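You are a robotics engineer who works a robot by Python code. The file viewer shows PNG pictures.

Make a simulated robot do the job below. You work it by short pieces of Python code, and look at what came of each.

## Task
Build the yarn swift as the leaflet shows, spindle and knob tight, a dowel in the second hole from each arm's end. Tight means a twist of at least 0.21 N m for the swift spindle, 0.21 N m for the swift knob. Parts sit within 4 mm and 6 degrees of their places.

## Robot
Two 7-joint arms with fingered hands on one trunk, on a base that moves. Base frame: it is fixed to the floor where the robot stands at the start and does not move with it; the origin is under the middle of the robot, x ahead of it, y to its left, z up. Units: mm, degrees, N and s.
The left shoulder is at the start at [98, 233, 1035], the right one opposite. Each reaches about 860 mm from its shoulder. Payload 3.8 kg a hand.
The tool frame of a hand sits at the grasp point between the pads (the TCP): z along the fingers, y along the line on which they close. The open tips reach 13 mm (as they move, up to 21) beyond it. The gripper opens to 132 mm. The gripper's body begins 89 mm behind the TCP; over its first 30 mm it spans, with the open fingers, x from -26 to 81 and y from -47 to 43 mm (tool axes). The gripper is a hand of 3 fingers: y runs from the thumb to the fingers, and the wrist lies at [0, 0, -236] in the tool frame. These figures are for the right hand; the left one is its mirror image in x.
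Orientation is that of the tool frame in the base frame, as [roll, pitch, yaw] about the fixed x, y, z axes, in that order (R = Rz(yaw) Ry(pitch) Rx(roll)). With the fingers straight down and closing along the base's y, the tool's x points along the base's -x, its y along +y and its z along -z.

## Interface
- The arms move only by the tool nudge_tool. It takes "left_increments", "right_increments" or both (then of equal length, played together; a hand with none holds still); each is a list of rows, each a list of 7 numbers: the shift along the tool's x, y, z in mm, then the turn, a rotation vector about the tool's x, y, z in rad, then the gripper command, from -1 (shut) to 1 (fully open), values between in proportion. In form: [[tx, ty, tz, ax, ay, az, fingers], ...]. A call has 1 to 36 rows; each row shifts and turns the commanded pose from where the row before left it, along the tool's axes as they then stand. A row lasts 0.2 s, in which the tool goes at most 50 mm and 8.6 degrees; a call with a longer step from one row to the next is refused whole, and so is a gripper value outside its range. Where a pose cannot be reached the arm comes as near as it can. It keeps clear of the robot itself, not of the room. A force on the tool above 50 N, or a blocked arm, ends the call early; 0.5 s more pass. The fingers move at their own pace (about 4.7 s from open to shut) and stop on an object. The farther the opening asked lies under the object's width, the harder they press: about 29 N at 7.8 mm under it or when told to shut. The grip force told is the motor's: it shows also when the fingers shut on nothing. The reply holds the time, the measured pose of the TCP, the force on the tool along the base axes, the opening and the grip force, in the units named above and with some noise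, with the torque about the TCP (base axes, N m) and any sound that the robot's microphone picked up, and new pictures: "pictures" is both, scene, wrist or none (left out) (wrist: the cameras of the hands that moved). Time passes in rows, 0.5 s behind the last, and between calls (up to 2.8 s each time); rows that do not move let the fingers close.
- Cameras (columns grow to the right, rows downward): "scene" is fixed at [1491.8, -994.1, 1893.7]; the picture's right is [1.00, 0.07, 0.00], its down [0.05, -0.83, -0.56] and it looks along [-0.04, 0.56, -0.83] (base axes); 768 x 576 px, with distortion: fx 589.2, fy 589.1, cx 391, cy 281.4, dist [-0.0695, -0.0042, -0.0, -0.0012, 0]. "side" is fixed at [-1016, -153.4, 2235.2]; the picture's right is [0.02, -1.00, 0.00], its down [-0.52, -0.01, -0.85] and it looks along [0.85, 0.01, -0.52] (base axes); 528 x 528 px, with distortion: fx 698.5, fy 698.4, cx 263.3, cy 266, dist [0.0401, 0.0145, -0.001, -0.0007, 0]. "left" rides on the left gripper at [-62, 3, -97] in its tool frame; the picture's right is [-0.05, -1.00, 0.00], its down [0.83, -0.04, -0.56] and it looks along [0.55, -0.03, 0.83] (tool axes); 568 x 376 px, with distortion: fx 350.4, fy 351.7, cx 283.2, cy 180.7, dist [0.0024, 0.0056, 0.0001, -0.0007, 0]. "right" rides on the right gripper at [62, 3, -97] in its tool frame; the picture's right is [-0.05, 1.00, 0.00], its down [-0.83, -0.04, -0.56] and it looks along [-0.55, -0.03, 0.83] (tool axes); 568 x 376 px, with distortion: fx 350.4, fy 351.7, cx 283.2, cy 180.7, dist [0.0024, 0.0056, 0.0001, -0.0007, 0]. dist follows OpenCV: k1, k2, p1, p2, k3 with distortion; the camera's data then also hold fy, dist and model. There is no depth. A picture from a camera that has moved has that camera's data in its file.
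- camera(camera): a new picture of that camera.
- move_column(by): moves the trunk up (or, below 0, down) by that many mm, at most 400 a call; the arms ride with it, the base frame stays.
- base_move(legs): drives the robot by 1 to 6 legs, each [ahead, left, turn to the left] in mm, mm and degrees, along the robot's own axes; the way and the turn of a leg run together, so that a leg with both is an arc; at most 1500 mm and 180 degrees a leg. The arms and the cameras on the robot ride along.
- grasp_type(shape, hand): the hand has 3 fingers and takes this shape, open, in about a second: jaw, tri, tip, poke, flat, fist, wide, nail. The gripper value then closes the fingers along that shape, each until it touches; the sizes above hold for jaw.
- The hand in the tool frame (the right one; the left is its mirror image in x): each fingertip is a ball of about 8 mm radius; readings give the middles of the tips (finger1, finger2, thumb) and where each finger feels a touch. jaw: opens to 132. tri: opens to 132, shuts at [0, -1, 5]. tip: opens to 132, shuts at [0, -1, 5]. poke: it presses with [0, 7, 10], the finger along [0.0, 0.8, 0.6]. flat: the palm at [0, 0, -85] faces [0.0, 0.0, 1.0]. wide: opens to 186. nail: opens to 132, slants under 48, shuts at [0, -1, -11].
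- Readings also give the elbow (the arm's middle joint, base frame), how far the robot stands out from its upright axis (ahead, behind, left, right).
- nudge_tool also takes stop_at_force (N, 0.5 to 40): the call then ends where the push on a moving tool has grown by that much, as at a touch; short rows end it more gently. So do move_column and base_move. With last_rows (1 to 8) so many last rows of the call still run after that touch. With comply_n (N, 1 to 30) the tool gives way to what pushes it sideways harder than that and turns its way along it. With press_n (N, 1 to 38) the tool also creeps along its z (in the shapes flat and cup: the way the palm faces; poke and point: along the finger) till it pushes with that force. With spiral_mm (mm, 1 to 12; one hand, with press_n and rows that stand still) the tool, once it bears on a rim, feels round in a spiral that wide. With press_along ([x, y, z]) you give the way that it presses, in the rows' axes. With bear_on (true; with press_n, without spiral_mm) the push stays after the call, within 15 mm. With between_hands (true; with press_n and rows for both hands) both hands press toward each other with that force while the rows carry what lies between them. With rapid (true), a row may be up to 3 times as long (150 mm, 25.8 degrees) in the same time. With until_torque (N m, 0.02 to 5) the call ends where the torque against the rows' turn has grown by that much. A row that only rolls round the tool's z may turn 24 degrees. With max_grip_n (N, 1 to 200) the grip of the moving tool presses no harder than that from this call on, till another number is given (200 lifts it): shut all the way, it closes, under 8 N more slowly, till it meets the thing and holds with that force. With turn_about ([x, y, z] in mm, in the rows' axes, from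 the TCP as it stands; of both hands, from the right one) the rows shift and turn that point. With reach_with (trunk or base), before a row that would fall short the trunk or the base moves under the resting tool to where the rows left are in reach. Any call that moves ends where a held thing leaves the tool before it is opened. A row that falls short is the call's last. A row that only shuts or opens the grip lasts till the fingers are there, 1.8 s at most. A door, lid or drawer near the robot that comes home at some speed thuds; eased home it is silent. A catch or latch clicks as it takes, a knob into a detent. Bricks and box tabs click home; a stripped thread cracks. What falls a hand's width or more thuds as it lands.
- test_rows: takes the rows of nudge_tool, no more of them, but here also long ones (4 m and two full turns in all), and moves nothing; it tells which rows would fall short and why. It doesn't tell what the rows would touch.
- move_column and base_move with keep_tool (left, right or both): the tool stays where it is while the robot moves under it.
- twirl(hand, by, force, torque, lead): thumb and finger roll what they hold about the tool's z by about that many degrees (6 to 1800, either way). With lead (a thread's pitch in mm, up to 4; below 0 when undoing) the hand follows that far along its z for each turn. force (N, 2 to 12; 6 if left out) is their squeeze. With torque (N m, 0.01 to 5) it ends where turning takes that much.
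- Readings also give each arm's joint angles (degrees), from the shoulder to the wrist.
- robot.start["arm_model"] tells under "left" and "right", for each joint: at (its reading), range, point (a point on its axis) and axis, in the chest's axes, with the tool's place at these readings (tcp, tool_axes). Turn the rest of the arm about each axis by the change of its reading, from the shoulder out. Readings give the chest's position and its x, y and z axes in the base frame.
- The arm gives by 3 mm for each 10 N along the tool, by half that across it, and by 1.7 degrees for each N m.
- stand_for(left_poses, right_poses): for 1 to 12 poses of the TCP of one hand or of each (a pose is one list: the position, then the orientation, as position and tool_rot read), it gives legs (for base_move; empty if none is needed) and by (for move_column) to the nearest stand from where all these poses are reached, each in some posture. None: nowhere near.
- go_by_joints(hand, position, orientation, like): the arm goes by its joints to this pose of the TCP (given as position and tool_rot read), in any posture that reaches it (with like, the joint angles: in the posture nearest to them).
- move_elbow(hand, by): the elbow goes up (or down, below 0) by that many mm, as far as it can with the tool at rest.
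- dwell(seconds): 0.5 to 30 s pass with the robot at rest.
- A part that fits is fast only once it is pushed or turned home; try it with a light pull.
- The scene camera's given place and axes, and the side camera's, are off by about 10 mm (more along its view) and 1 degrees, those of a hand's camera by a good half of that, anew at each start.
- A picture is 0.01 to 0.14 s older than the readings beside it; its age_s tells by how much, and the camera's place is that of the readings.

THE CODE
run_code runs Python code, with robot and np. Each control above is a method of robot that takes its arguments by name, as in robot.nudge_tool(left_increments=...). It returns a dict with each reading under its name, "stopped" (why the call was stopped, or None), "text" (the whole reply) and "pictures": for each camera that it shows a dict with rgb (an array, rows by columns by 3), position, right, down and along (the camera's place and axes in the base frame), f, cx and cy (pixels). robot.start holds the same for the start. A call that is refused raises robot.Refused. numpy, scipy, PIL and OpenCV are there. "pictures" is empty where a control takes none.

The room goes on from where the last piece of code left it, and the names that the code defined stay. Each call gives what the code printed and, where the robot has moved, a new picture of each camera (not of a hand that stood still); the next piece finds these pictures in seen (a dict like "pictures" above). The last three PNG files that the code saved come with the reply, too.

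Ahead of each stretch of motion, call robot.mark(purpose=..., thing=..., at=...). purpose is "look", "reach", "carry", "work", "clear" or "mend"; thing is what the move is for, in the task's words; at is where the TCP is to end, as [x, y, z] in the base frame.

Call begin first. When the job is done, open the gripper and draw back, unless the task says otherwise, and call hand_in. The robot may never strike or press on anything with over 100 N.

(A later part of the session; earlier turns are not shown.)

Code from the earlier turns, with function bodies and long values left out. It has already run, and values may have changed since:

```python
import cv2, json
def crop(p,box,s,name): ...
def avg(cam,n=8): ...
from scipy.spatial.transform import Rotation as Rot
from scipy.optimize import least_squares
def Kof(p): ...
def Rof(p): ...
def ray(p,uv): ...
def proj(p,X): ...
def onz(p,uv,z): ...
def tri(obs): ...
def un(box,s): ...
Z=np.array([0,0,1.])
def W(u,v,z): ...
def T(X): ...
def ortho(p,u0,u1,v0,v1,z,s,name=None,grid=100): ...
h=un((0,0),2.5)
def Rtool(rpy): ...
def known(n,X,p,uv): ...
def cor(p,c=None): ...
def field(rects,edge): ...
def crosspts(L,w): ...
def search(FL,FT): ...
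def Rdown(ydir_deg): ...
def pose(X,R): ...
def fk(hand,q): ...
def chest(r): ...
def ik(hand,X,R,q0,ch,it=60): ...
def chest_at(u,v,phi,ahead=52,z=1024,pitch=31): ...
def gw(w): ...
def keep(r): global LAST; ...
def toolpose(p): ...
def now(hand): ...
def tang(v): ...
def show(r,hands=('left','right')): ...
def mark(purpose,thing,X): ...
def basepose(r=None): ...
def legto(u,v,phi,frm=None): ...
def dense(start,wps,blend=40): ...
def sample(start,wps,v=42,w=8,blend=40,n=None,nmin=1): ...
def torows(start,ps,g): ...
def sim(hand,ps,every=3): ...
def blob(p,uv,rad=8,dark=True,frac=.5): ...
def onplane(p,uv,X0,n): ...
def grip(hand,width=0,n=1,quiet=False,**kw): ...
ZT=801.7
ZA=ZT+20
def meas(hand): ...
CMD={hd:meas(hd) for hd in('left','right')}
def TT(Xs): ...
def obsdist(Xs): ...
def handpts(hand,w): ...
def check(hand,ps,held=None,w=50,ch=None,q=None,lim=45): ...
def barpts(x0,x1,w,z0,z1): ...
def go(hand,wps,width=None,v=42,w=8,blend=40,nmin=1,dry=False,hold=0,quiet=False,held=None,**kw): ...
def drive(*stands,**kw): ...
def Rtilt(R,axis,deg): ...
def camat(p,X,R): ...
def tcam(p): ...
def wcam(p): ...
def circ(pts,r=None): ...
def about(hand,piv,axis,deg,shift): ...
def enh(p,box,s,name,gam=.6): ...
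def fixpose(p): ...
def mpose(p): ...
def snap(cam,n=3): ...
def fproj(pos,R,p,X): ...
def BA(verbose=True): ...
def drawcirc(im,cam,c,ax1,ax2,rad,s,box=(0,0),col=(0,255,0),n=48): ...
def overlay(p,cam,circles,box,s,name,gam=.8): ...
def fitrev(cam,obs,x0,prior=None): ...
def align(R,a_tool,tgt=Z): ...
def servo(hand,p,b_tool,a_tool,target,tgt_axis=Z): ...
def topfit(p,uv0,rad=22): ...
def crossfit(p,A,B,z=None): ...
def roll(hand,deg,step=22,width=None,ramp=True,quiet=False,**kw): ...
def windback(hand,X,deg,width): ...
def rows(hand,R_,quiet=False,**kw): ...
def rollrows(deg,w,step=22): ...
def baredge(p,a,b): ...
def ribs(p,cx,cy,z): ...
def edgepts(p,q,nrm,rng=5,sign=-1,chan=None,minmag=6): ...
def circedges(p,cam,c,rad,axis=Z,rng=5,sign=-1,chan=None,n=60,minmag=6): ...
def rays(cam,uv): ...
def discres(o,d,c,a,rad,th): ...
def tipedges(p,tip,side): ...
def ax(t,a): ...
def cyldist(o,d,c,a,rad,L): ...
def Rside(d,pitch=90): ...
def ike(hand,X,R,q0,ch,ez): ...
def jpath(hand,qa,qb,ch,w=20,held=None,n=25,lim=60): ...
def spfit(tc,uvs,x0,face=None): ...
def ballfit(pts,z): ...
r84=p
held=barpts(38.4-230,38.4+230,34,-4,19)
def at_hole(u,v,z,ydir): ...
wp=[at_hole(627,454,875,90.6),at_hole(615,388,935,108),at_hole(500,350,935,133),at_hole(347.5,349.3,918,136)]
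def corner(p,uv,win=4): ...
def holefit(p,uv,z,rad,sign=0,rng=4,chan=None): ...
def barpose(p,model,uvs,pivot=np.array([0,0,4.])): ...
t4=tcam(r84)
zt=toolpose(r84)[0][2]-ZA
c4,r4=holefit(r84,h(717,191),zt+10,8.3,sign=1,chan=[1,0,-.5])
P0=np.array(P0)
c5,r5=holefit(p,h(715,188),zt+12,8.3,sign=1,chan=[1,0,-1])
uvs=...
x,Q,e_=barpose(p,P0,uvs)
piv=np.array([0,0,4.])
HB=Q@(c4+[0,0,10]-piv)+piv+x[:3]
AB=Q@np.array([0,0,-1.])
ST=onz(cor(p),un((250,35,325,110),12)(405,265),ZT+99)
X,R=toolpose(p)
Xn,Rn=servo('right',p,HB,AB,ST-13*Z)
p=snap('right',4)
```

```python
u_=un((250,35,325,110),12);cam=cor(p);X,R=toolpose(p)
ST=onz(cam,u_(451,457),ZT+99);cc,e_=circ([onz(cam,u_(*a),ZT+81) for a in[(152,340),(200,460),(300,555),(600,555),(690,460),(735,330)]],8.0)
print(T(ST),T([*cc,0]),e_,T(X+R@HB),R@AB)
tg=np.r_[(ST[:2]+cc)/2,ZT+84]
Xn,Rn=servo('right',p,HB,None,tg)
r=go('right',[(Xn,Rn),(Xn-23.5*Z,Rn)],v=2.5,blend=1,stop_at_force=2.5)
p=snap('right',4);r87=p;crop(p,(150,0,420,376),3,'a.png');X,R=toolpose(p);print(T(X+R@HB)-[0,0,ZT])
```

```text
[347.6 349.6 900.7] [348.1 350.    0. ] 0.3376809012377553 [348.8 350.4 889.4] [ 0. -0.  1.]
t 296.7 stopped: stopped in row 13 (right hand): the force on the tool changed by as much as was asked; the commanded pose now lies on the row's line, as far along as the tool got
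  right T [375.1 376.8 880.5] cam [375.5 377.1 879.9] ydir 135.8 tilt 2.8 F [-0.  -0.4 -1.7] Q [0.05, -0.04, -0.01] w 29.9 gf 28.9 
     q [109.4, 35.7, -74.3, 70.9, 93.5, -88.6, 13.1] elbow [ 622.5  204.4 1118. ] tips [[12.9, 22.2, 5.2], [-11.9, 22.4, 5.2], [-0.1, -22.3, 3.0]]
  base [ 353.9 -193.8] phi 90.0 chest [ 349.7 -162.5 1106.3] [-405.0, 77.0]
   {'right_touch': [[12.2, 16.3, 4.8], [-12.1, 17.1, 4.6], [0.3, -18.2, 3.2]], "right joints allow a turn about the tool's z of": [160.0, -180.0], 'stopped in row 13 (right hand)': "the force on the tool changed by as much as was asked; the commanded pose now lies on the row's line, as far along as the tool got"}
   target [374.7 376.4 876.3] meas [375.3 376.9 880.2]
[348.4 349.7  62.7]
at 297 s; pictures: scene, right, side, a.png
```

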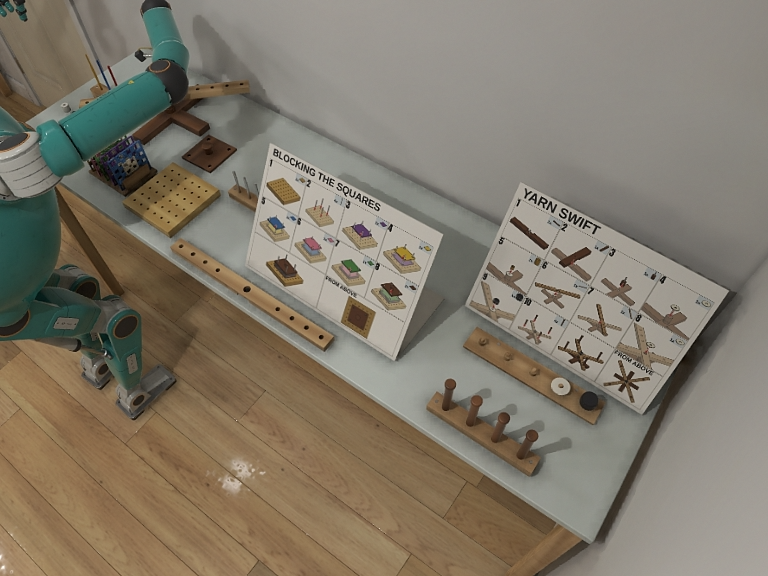

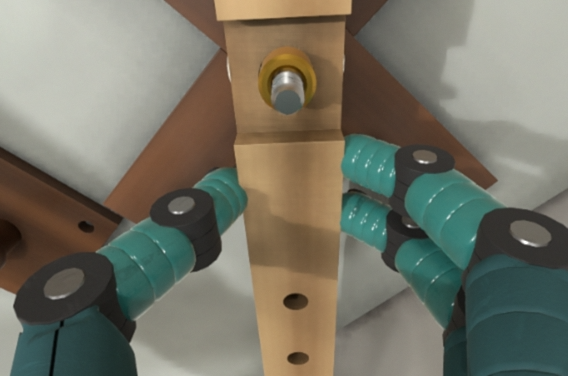

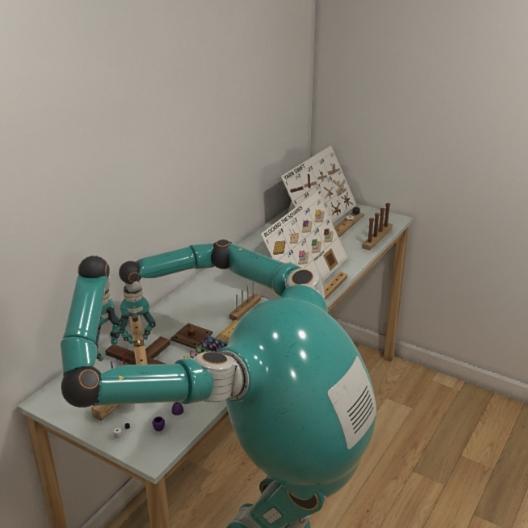

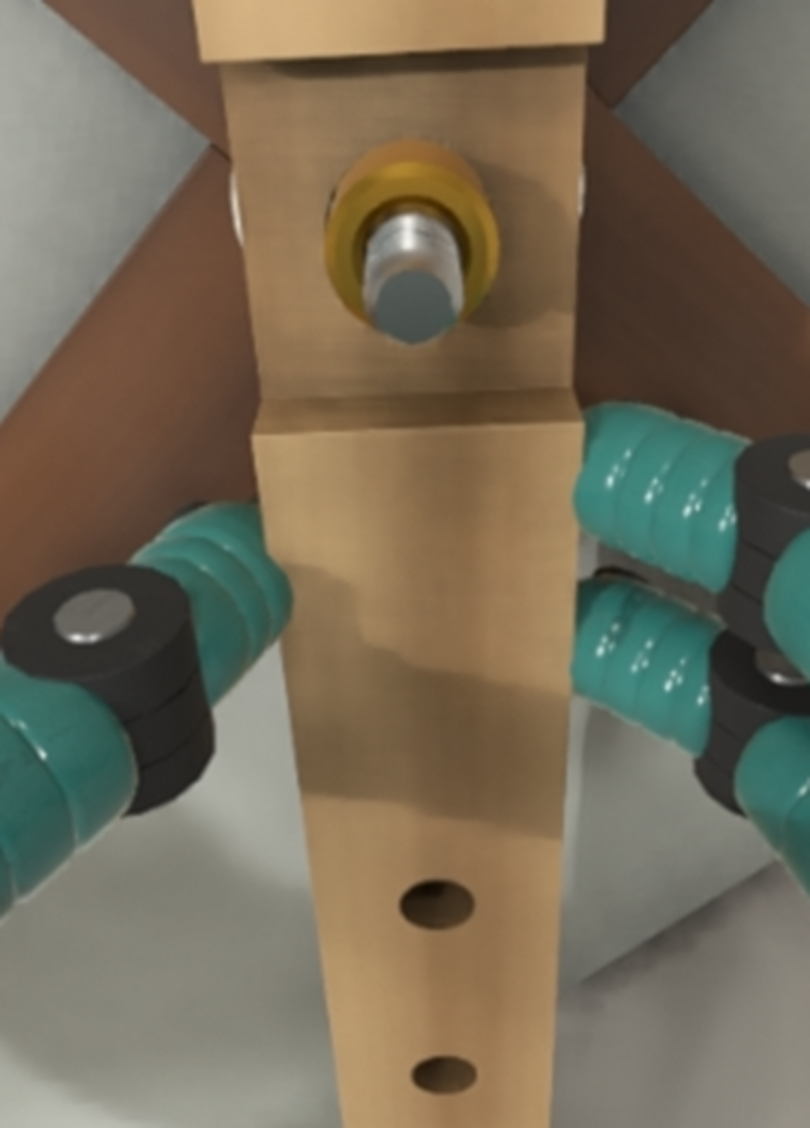

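```python
mark('clear','lower swift arm',W(376,377,960))
r=grip('right',50,n=2)
p=snap('right',4);r88=p;crop(p,(0,0,568,376),2.5,'a.png')
```

```text
t 298.1 stopped: None
  right T [375.1 376.8 880.3] cam [375.6 377.1 879.8] ydir 135.7 tilt 2.9 F [-0.8 -0.8 -0.2] Q [-0.01, -0.01, -0.02] w 49.6 gf 0.1 
     q [109.4, 35.7, -74.2, 70.9, 93.6, -88.6, 13.0] elbow [ 622.5  204.4 1118. ] tips [[11.9, 32.8, 5.1], [-12.1, 33.0, 4.4], [0.7, -34.5, 3.7]]
  base [ 353.9 -193.8] phi 90.0 chest [ 349.6 -162.6 1106.3] [-405.0, 77.0]
   {'left_mean force': [-0.16, 0.1, -0.17], 'right_mean force': [0.0, 0.18, -0.03], "right joints allow a turn about the tool's z of": [160.0, -180.0]}
at 298 s; pictures: scene, right, side, a.png
```

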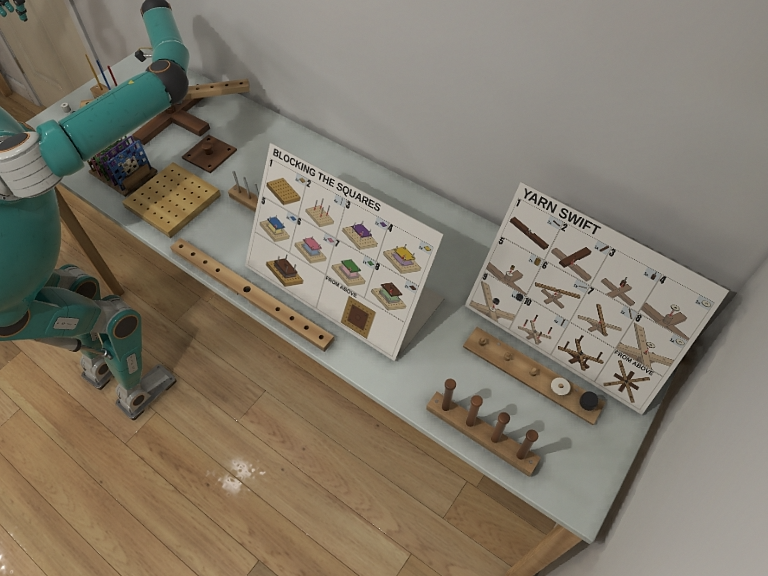

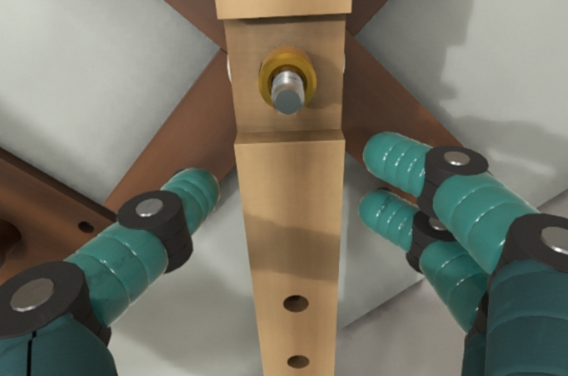

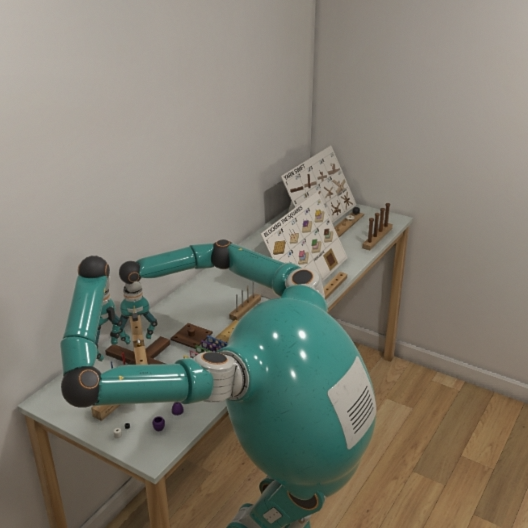

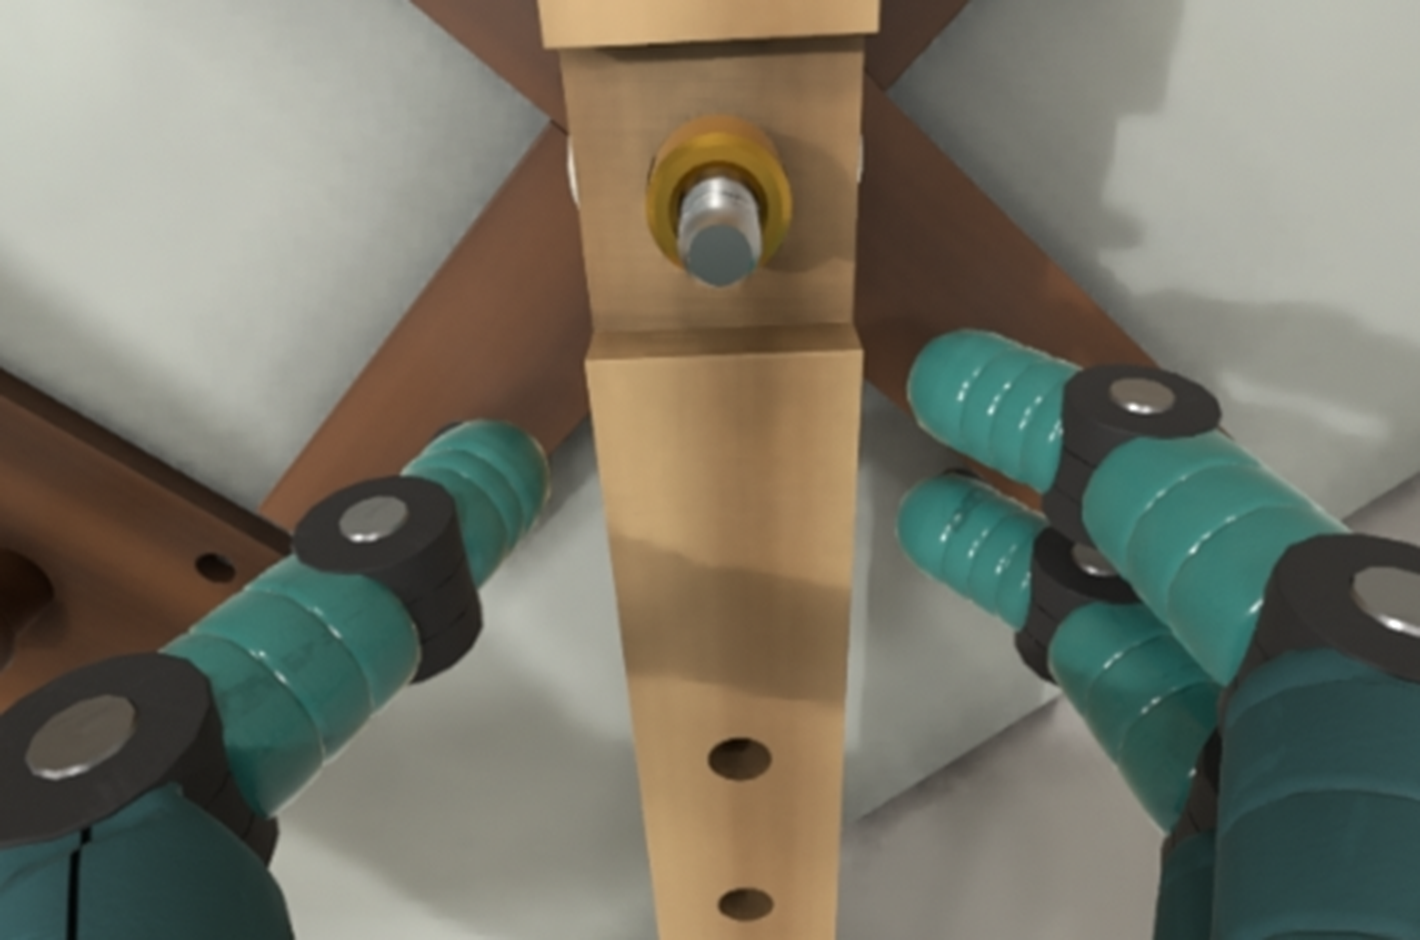

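```python
wp=[(W(377,377,950),Rdown(136)),(W(700,190,1000),Rdown(115)),(W(975,34,965),Rdown(90.4)),(W(989,32,875),Rdown(90.4))]
go('right',wp,dry=True,width=46,blend=50)
q=check('right',sample(CMD['right'],wp+[(W(989,32,817),Rdown(90.4))],15,3,50),w=46)
```

```text
ikerr 0.3 q [  97.  138. -104.  104.  108.  -66.  -20.] elbow [ 871.3 -219.5 1222.4] [((13, 1), ('hand', 'hub')), ((37, 56), ('hand', 'leafB'))]
22 every row is in reach
ikerr 0.3 q [  97.  133. -114.  103.  107.  -56.  -19.] elbow [ 881.8 -196.4 1213.9] [((8, 60), ('hand', 'leafB')), ((12, 60), ('hand', 'plateB')), ((13, 1), ('hand', 'hub'))]
at 298 s; pictures: scene, side
```

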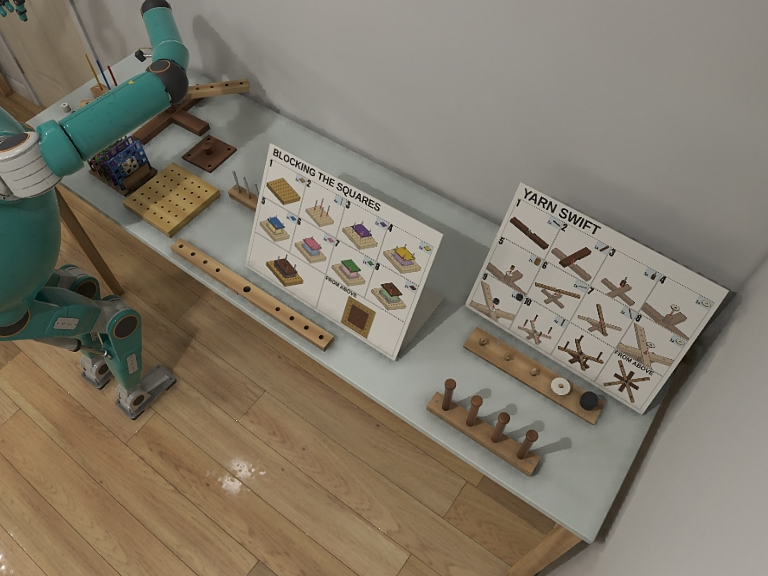

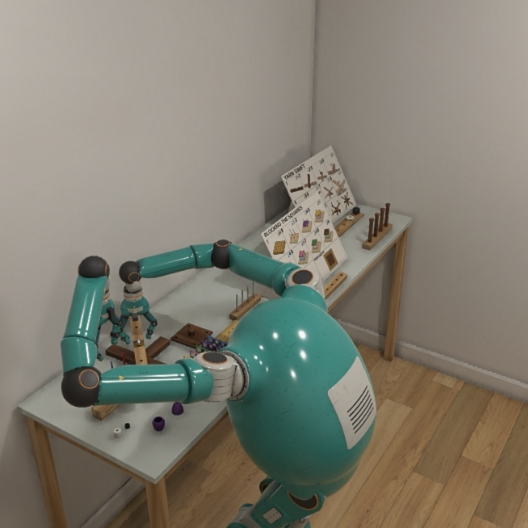

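```python
r=go('right',[(W(376,377,915),Rdown(135.8))],v=16,quiet=True)
r89=snap('right',3)
mark('reach','upper swift arm',W(989,32,817))
wp=[(W(380,375,955),Rdown(136)),(W(700,190,1000),Rdown(115)),(W(975,34,965),Rdown(90.4)),(W(989,32,870),Rdown(90.4))]
r=go('right',wp,width=44,blend=50,v=46)
p=snap('right',4);r90=p;crop(p,(0,0,568,376),2.5,'a.png')
```

```text
t 303.6 stopped: None
  right T [990.   33.5 872.9] cam [991.8  34.5 872.3] ydir 90.5 tilt 0.4 F [-0.9  0.6  0.5] Q [0.02, 0.0, -0.03] w 43.8 gf 0.0 
     q [95.8, 137.3, -103.8, 103.1, 109.2, -65.6, -20.0] elbow [ 874.8 -212.3 1225.3] tips [[11.9, 30.0, 4.9], [-11.6, 28.8, 5.5], [0.5, -31.0, 4.3]]
  base [ 354.  -193.7] phi 90.0 chest [ 349.7 -162.5 1106.3] [-405.0, 77.0]
   {"right joints allow a turn about the tool's z of": [200.0, -150.0]}
   target [989.  32. 870.] meas [990.9  34.  872.6]
at 304 s; pictures: scene, right, side, a.png
```

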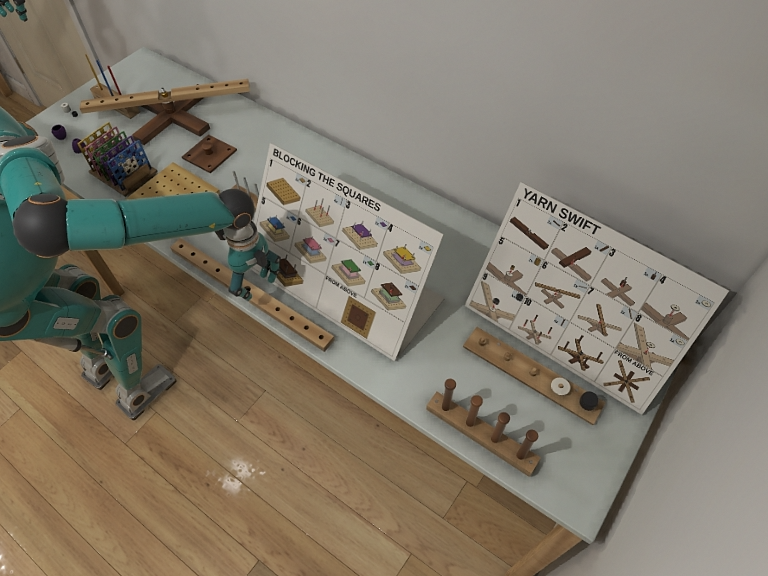

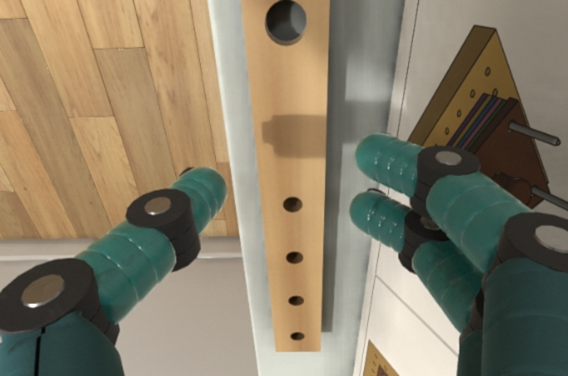

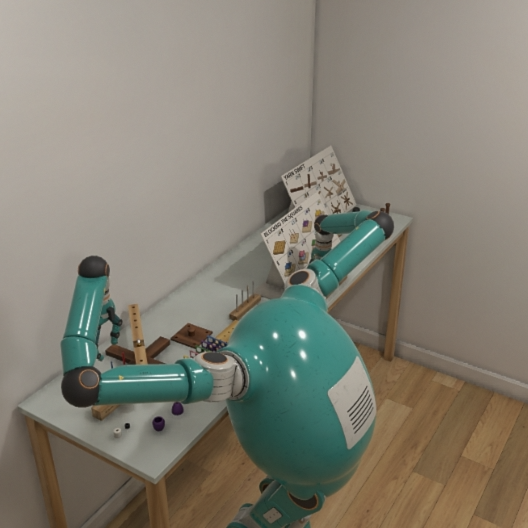

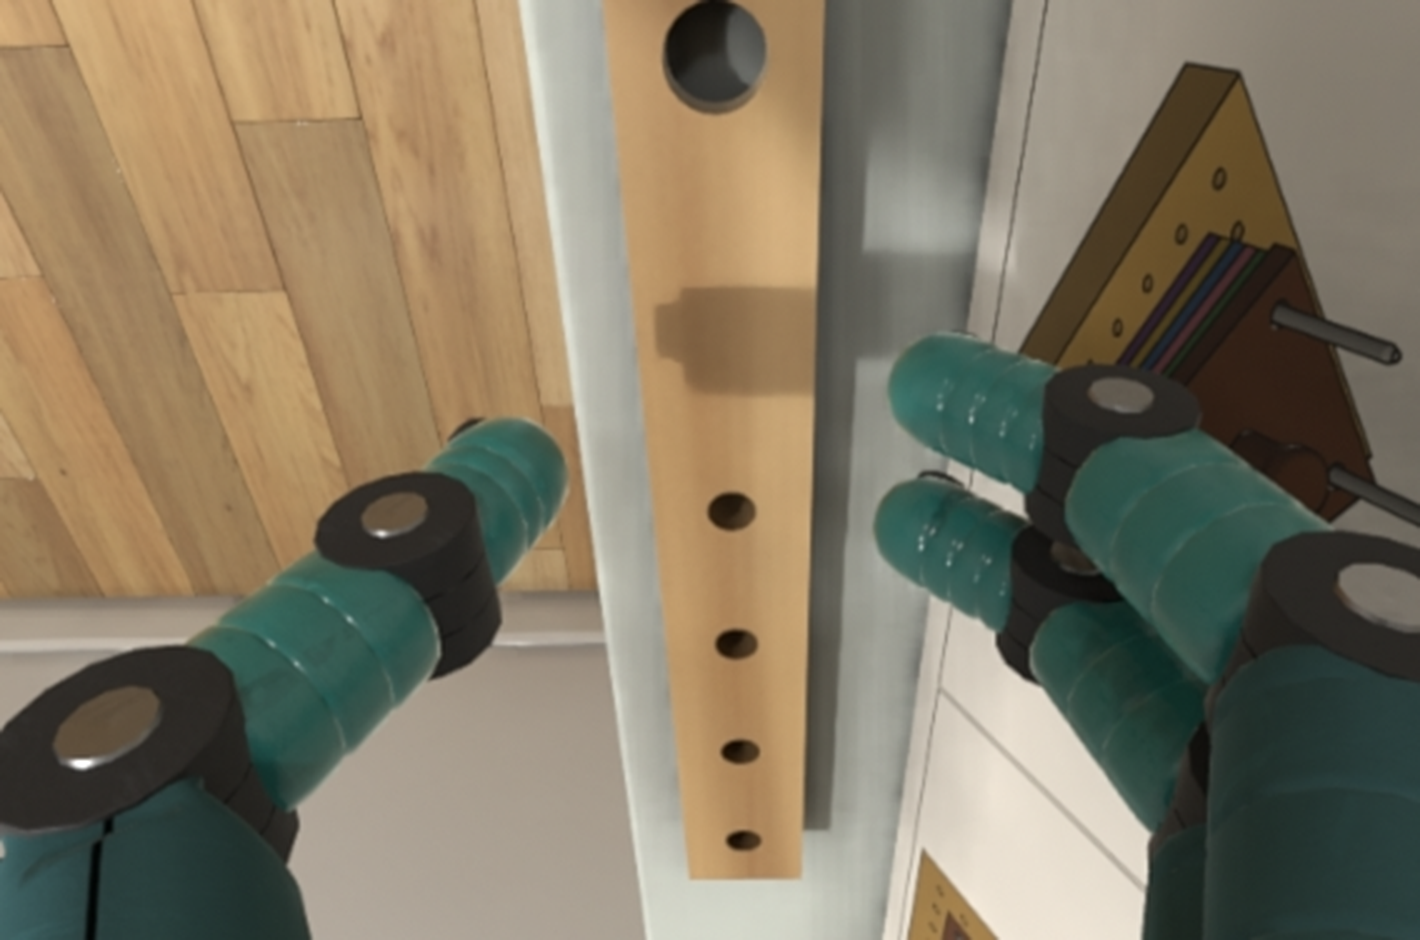

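```python
cam=cor(p)
hs=np.array([T(onz(cam,blob(p,h(*a),rad=13),ZA)) for a in[(731,511),(736,644),(740,751),(743,840)]]);print(hs)
E=circedges(p,cam,onz(cam,h(715,56),ZA),8.4,sign=1,rng=4);cc,rr=circ([onz(cam,e_,ZA) for e_ in E]);c=T([*cc,0]);print(c,rr)
yaw=np.degrees(np.arctan2(hs[3,1]-c[1],hs[3,0]-c[0]));print(yaw,T(onz(cam,h(975,280),ZT)))
Rn=Rdown(90+yaw);tg=W(c[0],c[1],ZT+16.3)-41.5*Rn[:,0]
Xn,_=servo('right',p,np.array([0,-.3,0]),None,tg);Xn[2]=max(Xn[2],816.3);print(T(Xn))
r=go('right',[(Xn+25*Z,Rn),(Xn,Rn)],v=16,blend=15)
r=grip('right',0,n=2)
p=snap('right',4);r91=p;crop(p,(0,0,568,376),2.5,'a.png')
```

```text
[[1034.2   34.1  821.7]
 [1073.7   34.4  821.7]
 [1113.2   34.8  821.7]
 [1152.7   35.1  821.7]]
[945.5  33.4   0. ] 8.159367210446513
0.44952120202746704 [992.   84.8 801.7]
[985.1  32.1 816.3]
t 305.2 stopped: None
  right T [986.3  33.3 818.8] cam [986.6  33.9 820. ] ydir 90.5 tilt 0.4 F [-0.3  0.1 -0.5] Q [-0.02, -0.0, 0.0] w 43.8 gf 0.0 
     q [96.2, 133.1, -112.9, 103.3, 107.5, -56.0, -18.5] elbow [ 882.5 -194.1 1215.3] tips [[11.9, 30.0, 4.9], [-11.6, 28.8, 5.5], [0.5, -31.0, 4.3]]
  base [ 353.9 -193.8] phi 90.0 chest [ 349.7 -162.5 1106.1] [-405.0, 77.0]
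   {"right joints allow a turn about the tool's z of": [200.0, -150.0]}
   target [985.1  32.1 816.3] meas [986.5  33.6 819.4]
t 306.6 stopped: None
  right T [986.3  33.4 818.5] cam [986.6  33.9 819.6] ydir 90.5 tilt 0.4 F [-0.5 -0.4 -0.3] Q [-0.04, -0.0, -0.03] w 29.1 gf 28.9 
     q [96.2, 133.1, -113.0, 103.3, 107.5, -55.9, -18.5] elbow [ 883.3 -194.1 1216.2] tips [[11.5, 23.0, 5.4], [-11.9, 22.2, 5.3], [0.8, -22.4, 2.6]]
  base [ 353.9 -193.8] phi 90.0 chest [ 349.8 -162.5 1106.1] [-405.0, 77.0]
   {'left_mean force': [-0.13, -0.13, -0.15], 'right_mean force': [0.15, -0.01, 0.06], 'right_touch': [[11.5, 16.7, 4.4], [-12.2, 16.8, 5.8], [0.0, -17.5, 2.9]], "right joints allow a turn about the tool's z of": [200.0, -150.0]}
at 307 s; pictures: scene, right, side, a.png
```

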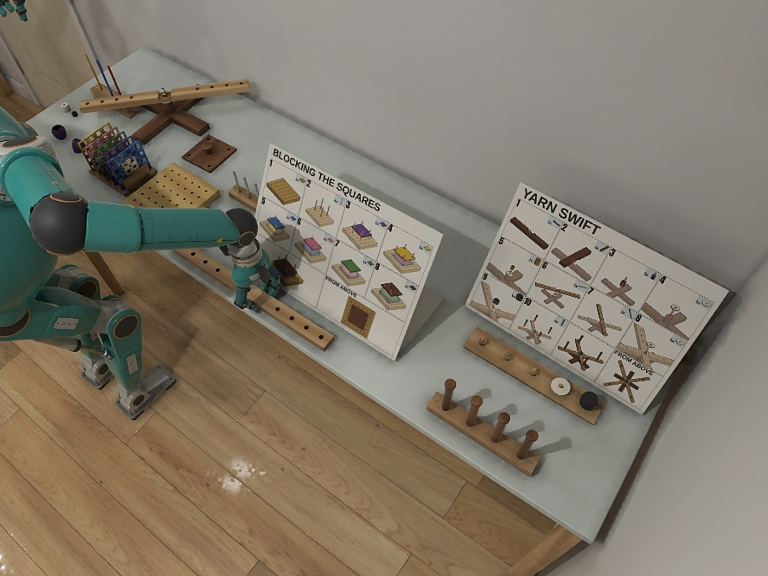

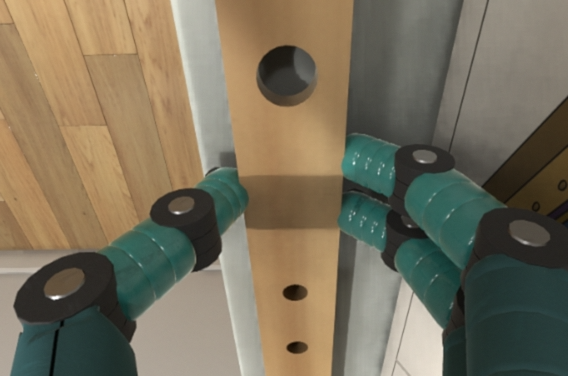

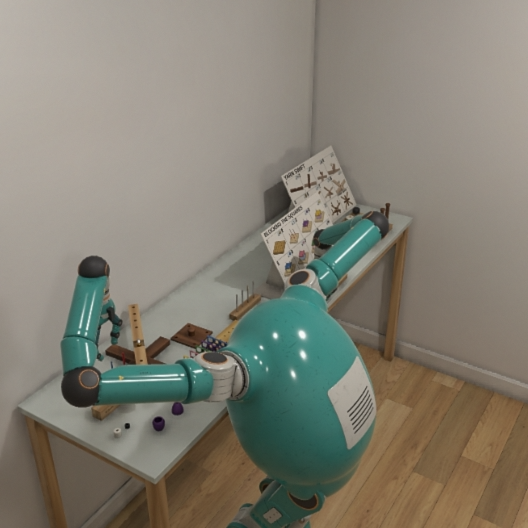

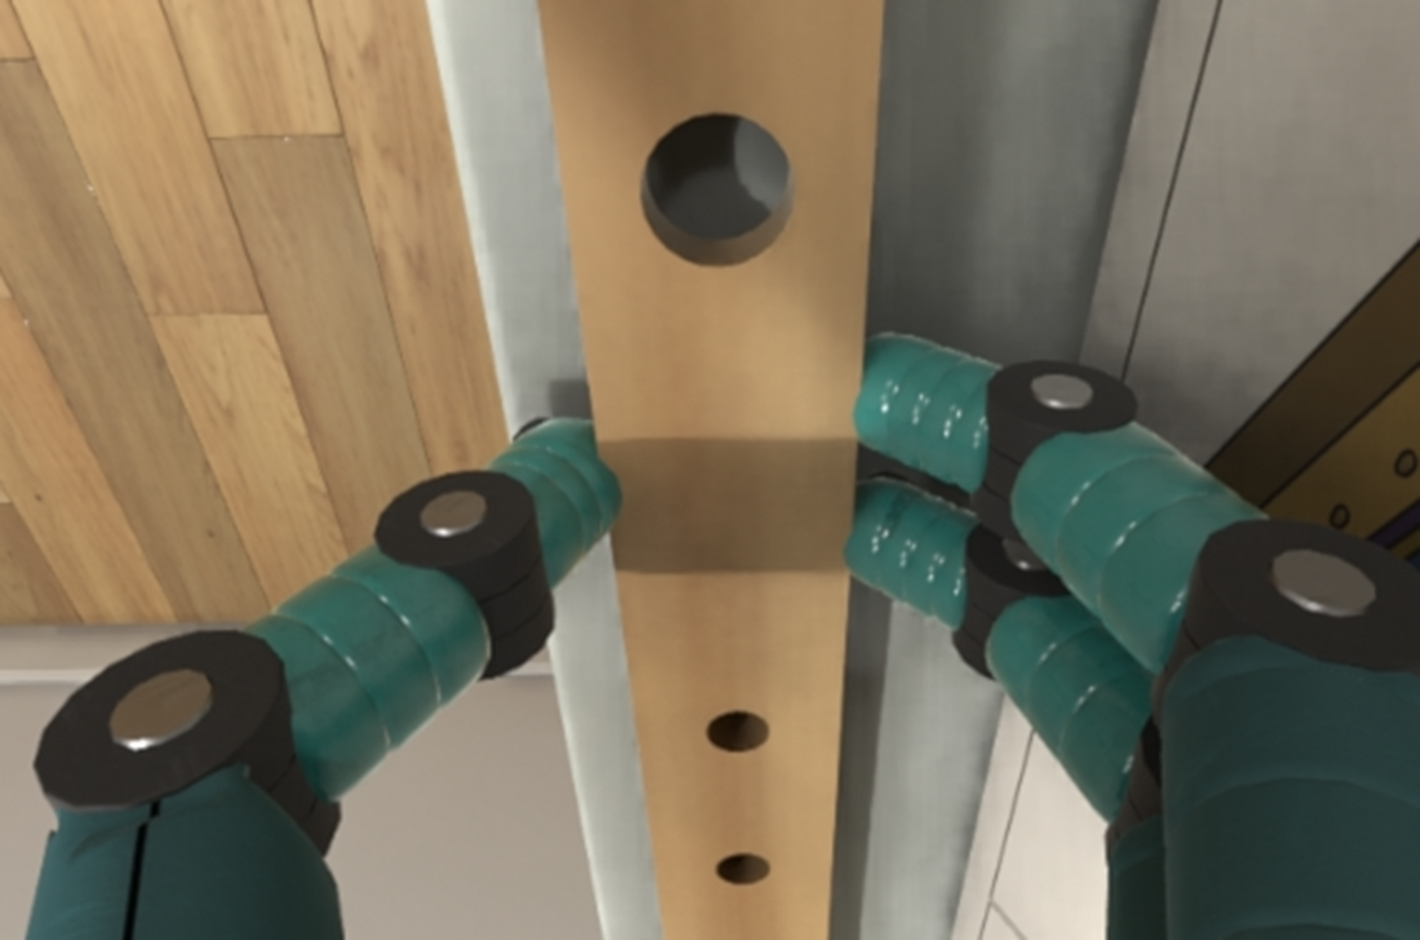

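```python
c8=cor(r88);a_=T(onz(c8,blob(r88,h(746,905),rad=17),ZT+82));b_=T(onz(c8,h(721,255),ZT+99));print(a_,b_,np.degrees(np.arctan2(a_[1]-b_[1],a_[0]-b_[0])))
crop(r89,(0,0,568,376),2.5,'a.png')
held=barpts(41-230,41+230,34,-4,19);held[:,2]+=held[:,0]*.05
HB=np.array([40.3,0,20.]);AB=Rot.from_rotvec([0,np.radians(-2.9),0]).apply([0,0,-1.])
def at_hole(u,v,z,ydir): R_=align(Rdown(ydir),AB);return (W(u,v,z)-R_@HB,R_)
wp=[at_hole(945,30,900,90.4),at_hole(850,55,962,86),at_hole(600,240,962,55),at_hole(410,328,945,46),at_hole(347.8,349.4,915,45.8)]
go('right',wp,dry=True,held=held,blend=45)
```

```text
[437.6 441.7 883.7] [347.6 349.3 900.7] 45.72887497239089
ikerr 0.3 q [111.  43. -69.  92.  93. -93. 117.] elbow [ 660.8  198.1 1140. ] [((12, 54), ('held', 'hub')), ((18, 0), ('hand', 'leafB')), ((22, 0), ('hand', 'plateB')), ((22, 54), ('held', 'squares')), ((23, 54), ('held', 'wall')), ((24, 2), ('held', 'board')), ((24, 54), ('hand', 'hub')), ((29, 0), ('held', 'leafB')), ((32, 0), ('held', 'plateB'))]
21 every row is in reach
at 307 s; pictures: scene, side, a.png
```

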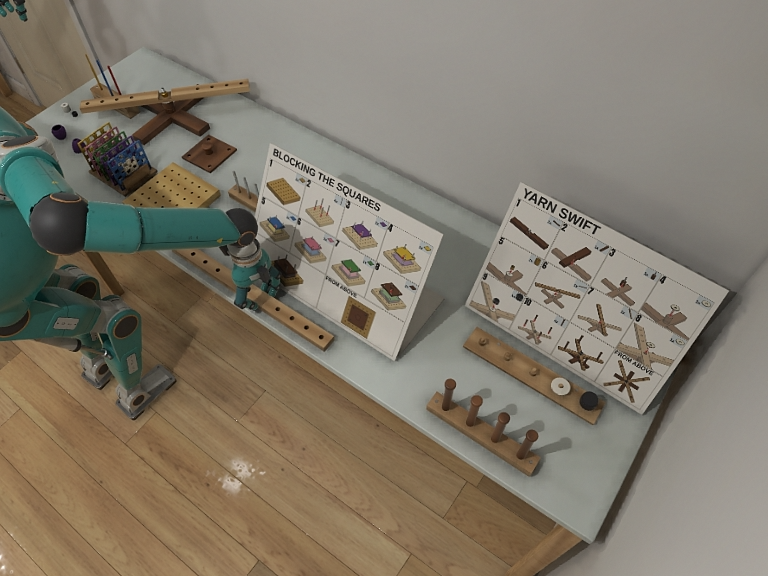

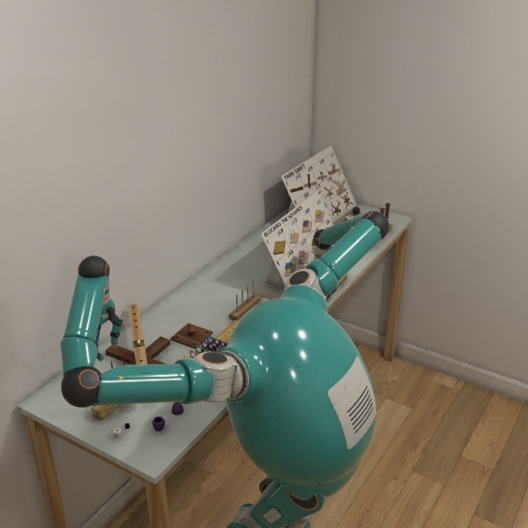

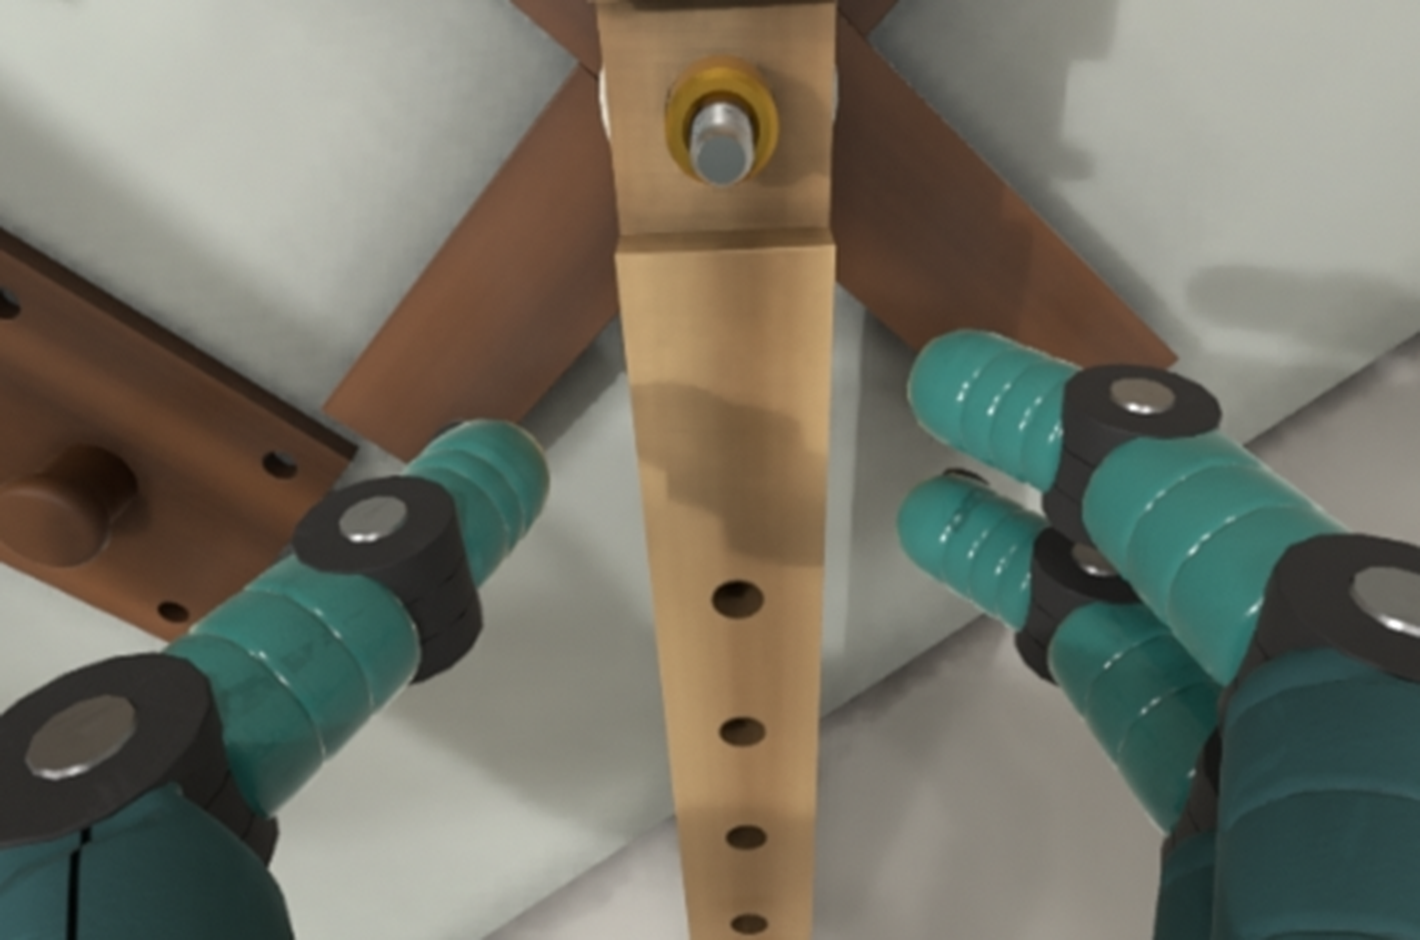

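```python
mark('carry','upper swift arm',at_hole(347.8,349.4,863,45.7)[0])
wp[-1]=at_hole(347.8,349.4,912,45.7)
r=go('right',wp,blend=45,v=36,w=6)
p=snap('right',4);r92=p;crop(p,(0,0,568,376),2.5,'a.png');crop(p,(250,35,325,110),12,'b.png')
```

```text
t 311.8 stopped: None
  right T [375.6 320.1 930. ] cam [376.5 322.3 930. ] ydir 46.0 tilt 2.8 F [-0.3 -0.5 -1.1] Q [-0.05, -0.1, 0.0] w 29.1 gf 28.8 
     q [111.4, 43.1, -70.2, 91.2, 93.3, -91.8, 116.7] elbow [ 658.5  197.3 1142.6] tips [[11.5, 23.0, 5.4], [-11.9, 22.2, 5.3], [0.8, -22.4, 2.6]]
  base [ 353.9 -193.8] phi 90.0 chest [ 349.5 -162.3 1105.8] [-405.0, 77.0]
   {'right_touch': [[11.7, 17.2, 4.7], [-12.0, 16.8, 5.2], [0.1, -16.1, 2.7]], "right joints allow a turn about the tool's z of": [50.0, -280.0]}
   target [377.3 320.6 929.9] meas [376.1 321.2 930. ]
at 312 s; pictures: scene, right, side, a.png, b.png
```

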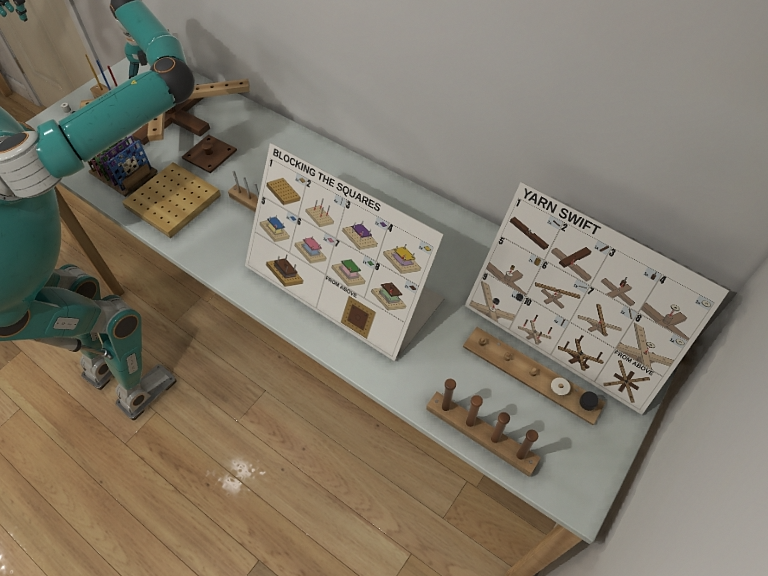

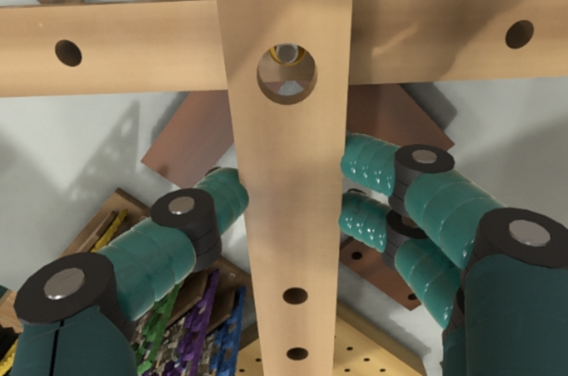

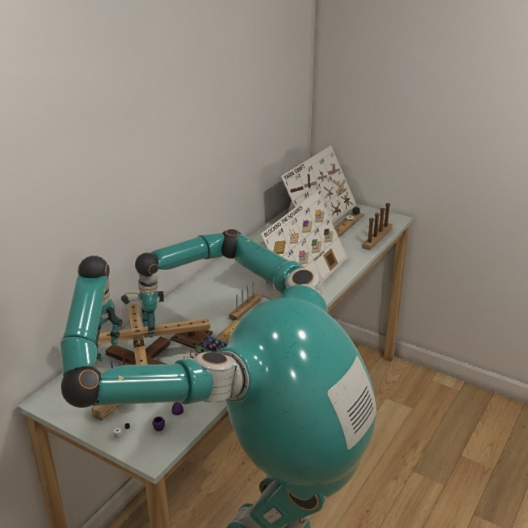

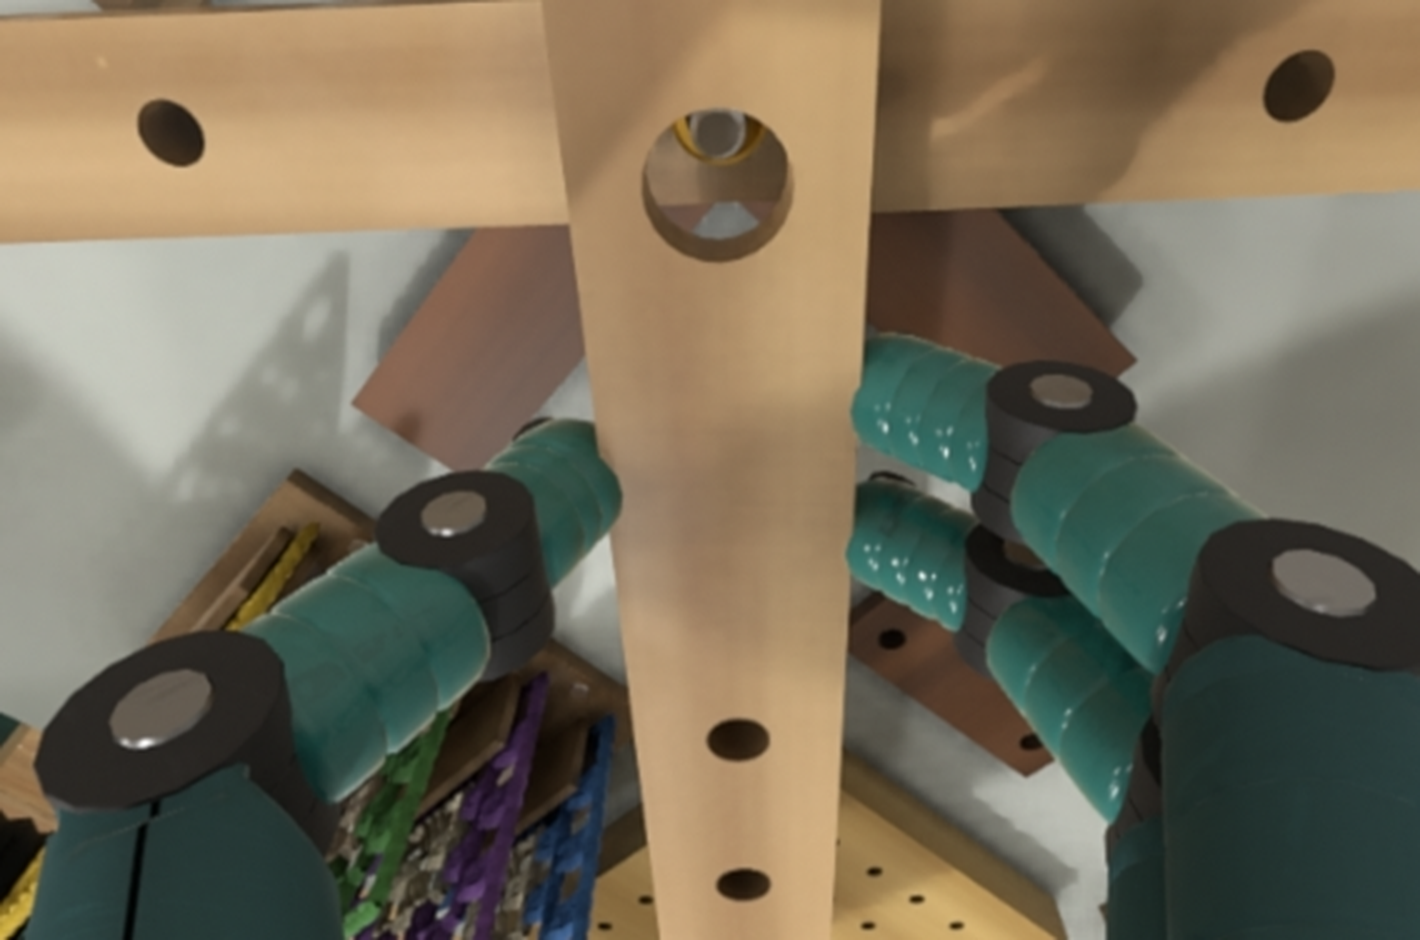

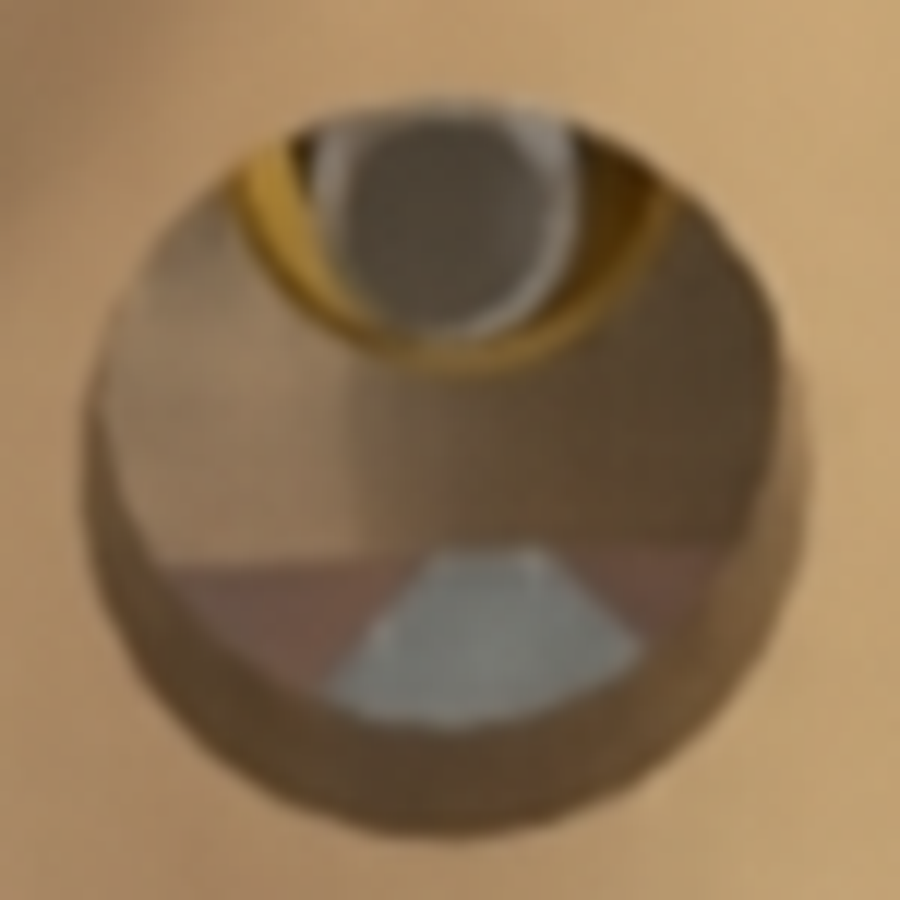

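```python
X1,R1=toolpose(r91);c1=cor(r91);zt=X1[2]-ZA
c4,r4=holefit(r91,h(717,189),zt,8.3,sign=1,chan=[1,0,-.5]);uv4=np.ravel(proj(tcam(r91),c4));print(c4,r4)
P0=np.array([R1.T@(onz(c1,uv,ZA)-X1) for uv in[uv4,blob(r91,h(737,731),rad=17),blob(r91,h(743,868),rad=17)]]);N0=R1.T@Z;print(P0,N0*57.3)
def upperpose(p):
    c5,r5=holefit(p,h(718,185),zt+2,8.3,sign=1,chan=[1,0,-1])
    uvs=np.array([np.ravel(proj(tcam(p),c5))]+[blob(p,h(*a),rad=17) for a in[(738,739),(743,885)]])
    x,Q,e_=barpose(p,P0,uvs);print(x.round(2).tolist(),abs(e_).max().round(2),r5)
    P=(P0-piv)@Q.T+piv+x[:3];return P,Q@N0
P,AB=upperpose(p);X,R=toolpose(p);cam=cor(p)
LH=np.array([onz(cam,blob(p,h(*a),rad=20),ZT+82) for a in[(171,132),(1299,86)]]);print(TT(LH),np.linalg.norm(LH[1]-LH[0]),tang(LH[1]-LH[0]),T(LH.mean(0)))
u_=un((250,35,325,110),12);ST=onz(cam,u_(446,225),ZT+99);cc,e_=circ([onz(cam,u_(*a),ZT+81) for a in[(232,200),(290,310),(380,365),(480,380),(590,335),(675,220)]],8.0);print(T(ST),T([*cc,0]),e_)
print('upper dir',tang(R@(P[0]-P[2])),'normal',(R@AB*57.3).round(2).tolist(),'hole',T(X+R@(P[0]-15*AB)))
```

```text
[41.   0.4 -2.6] 8.29964650576944
[[ 41.    0.4  -2.6]
 [-47.7   0.2  -2.7]
 [-87.2   0.2  -2.7]] [  0.   -0.4 -57.3]
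[-0.13, 0.08, -0.03, 0.03, -2.08, -0.03] 0.1 8.425542110195705
[[286.  286.3  82. ]
 [409.8 414.3  82. ]] 178.06604342313733 45.949907758660615 [347.9 350.3 883.7]
[347.3 349.4 900.7] [347.9 349.3   0. ] 0.15465535945393505
upper dir 136.0215698252719 normal [-0.1, -0.7, 57.3] hole [346.8 350.1 918.2]
at 312 s; pictures: none, as the robot has not moved
```

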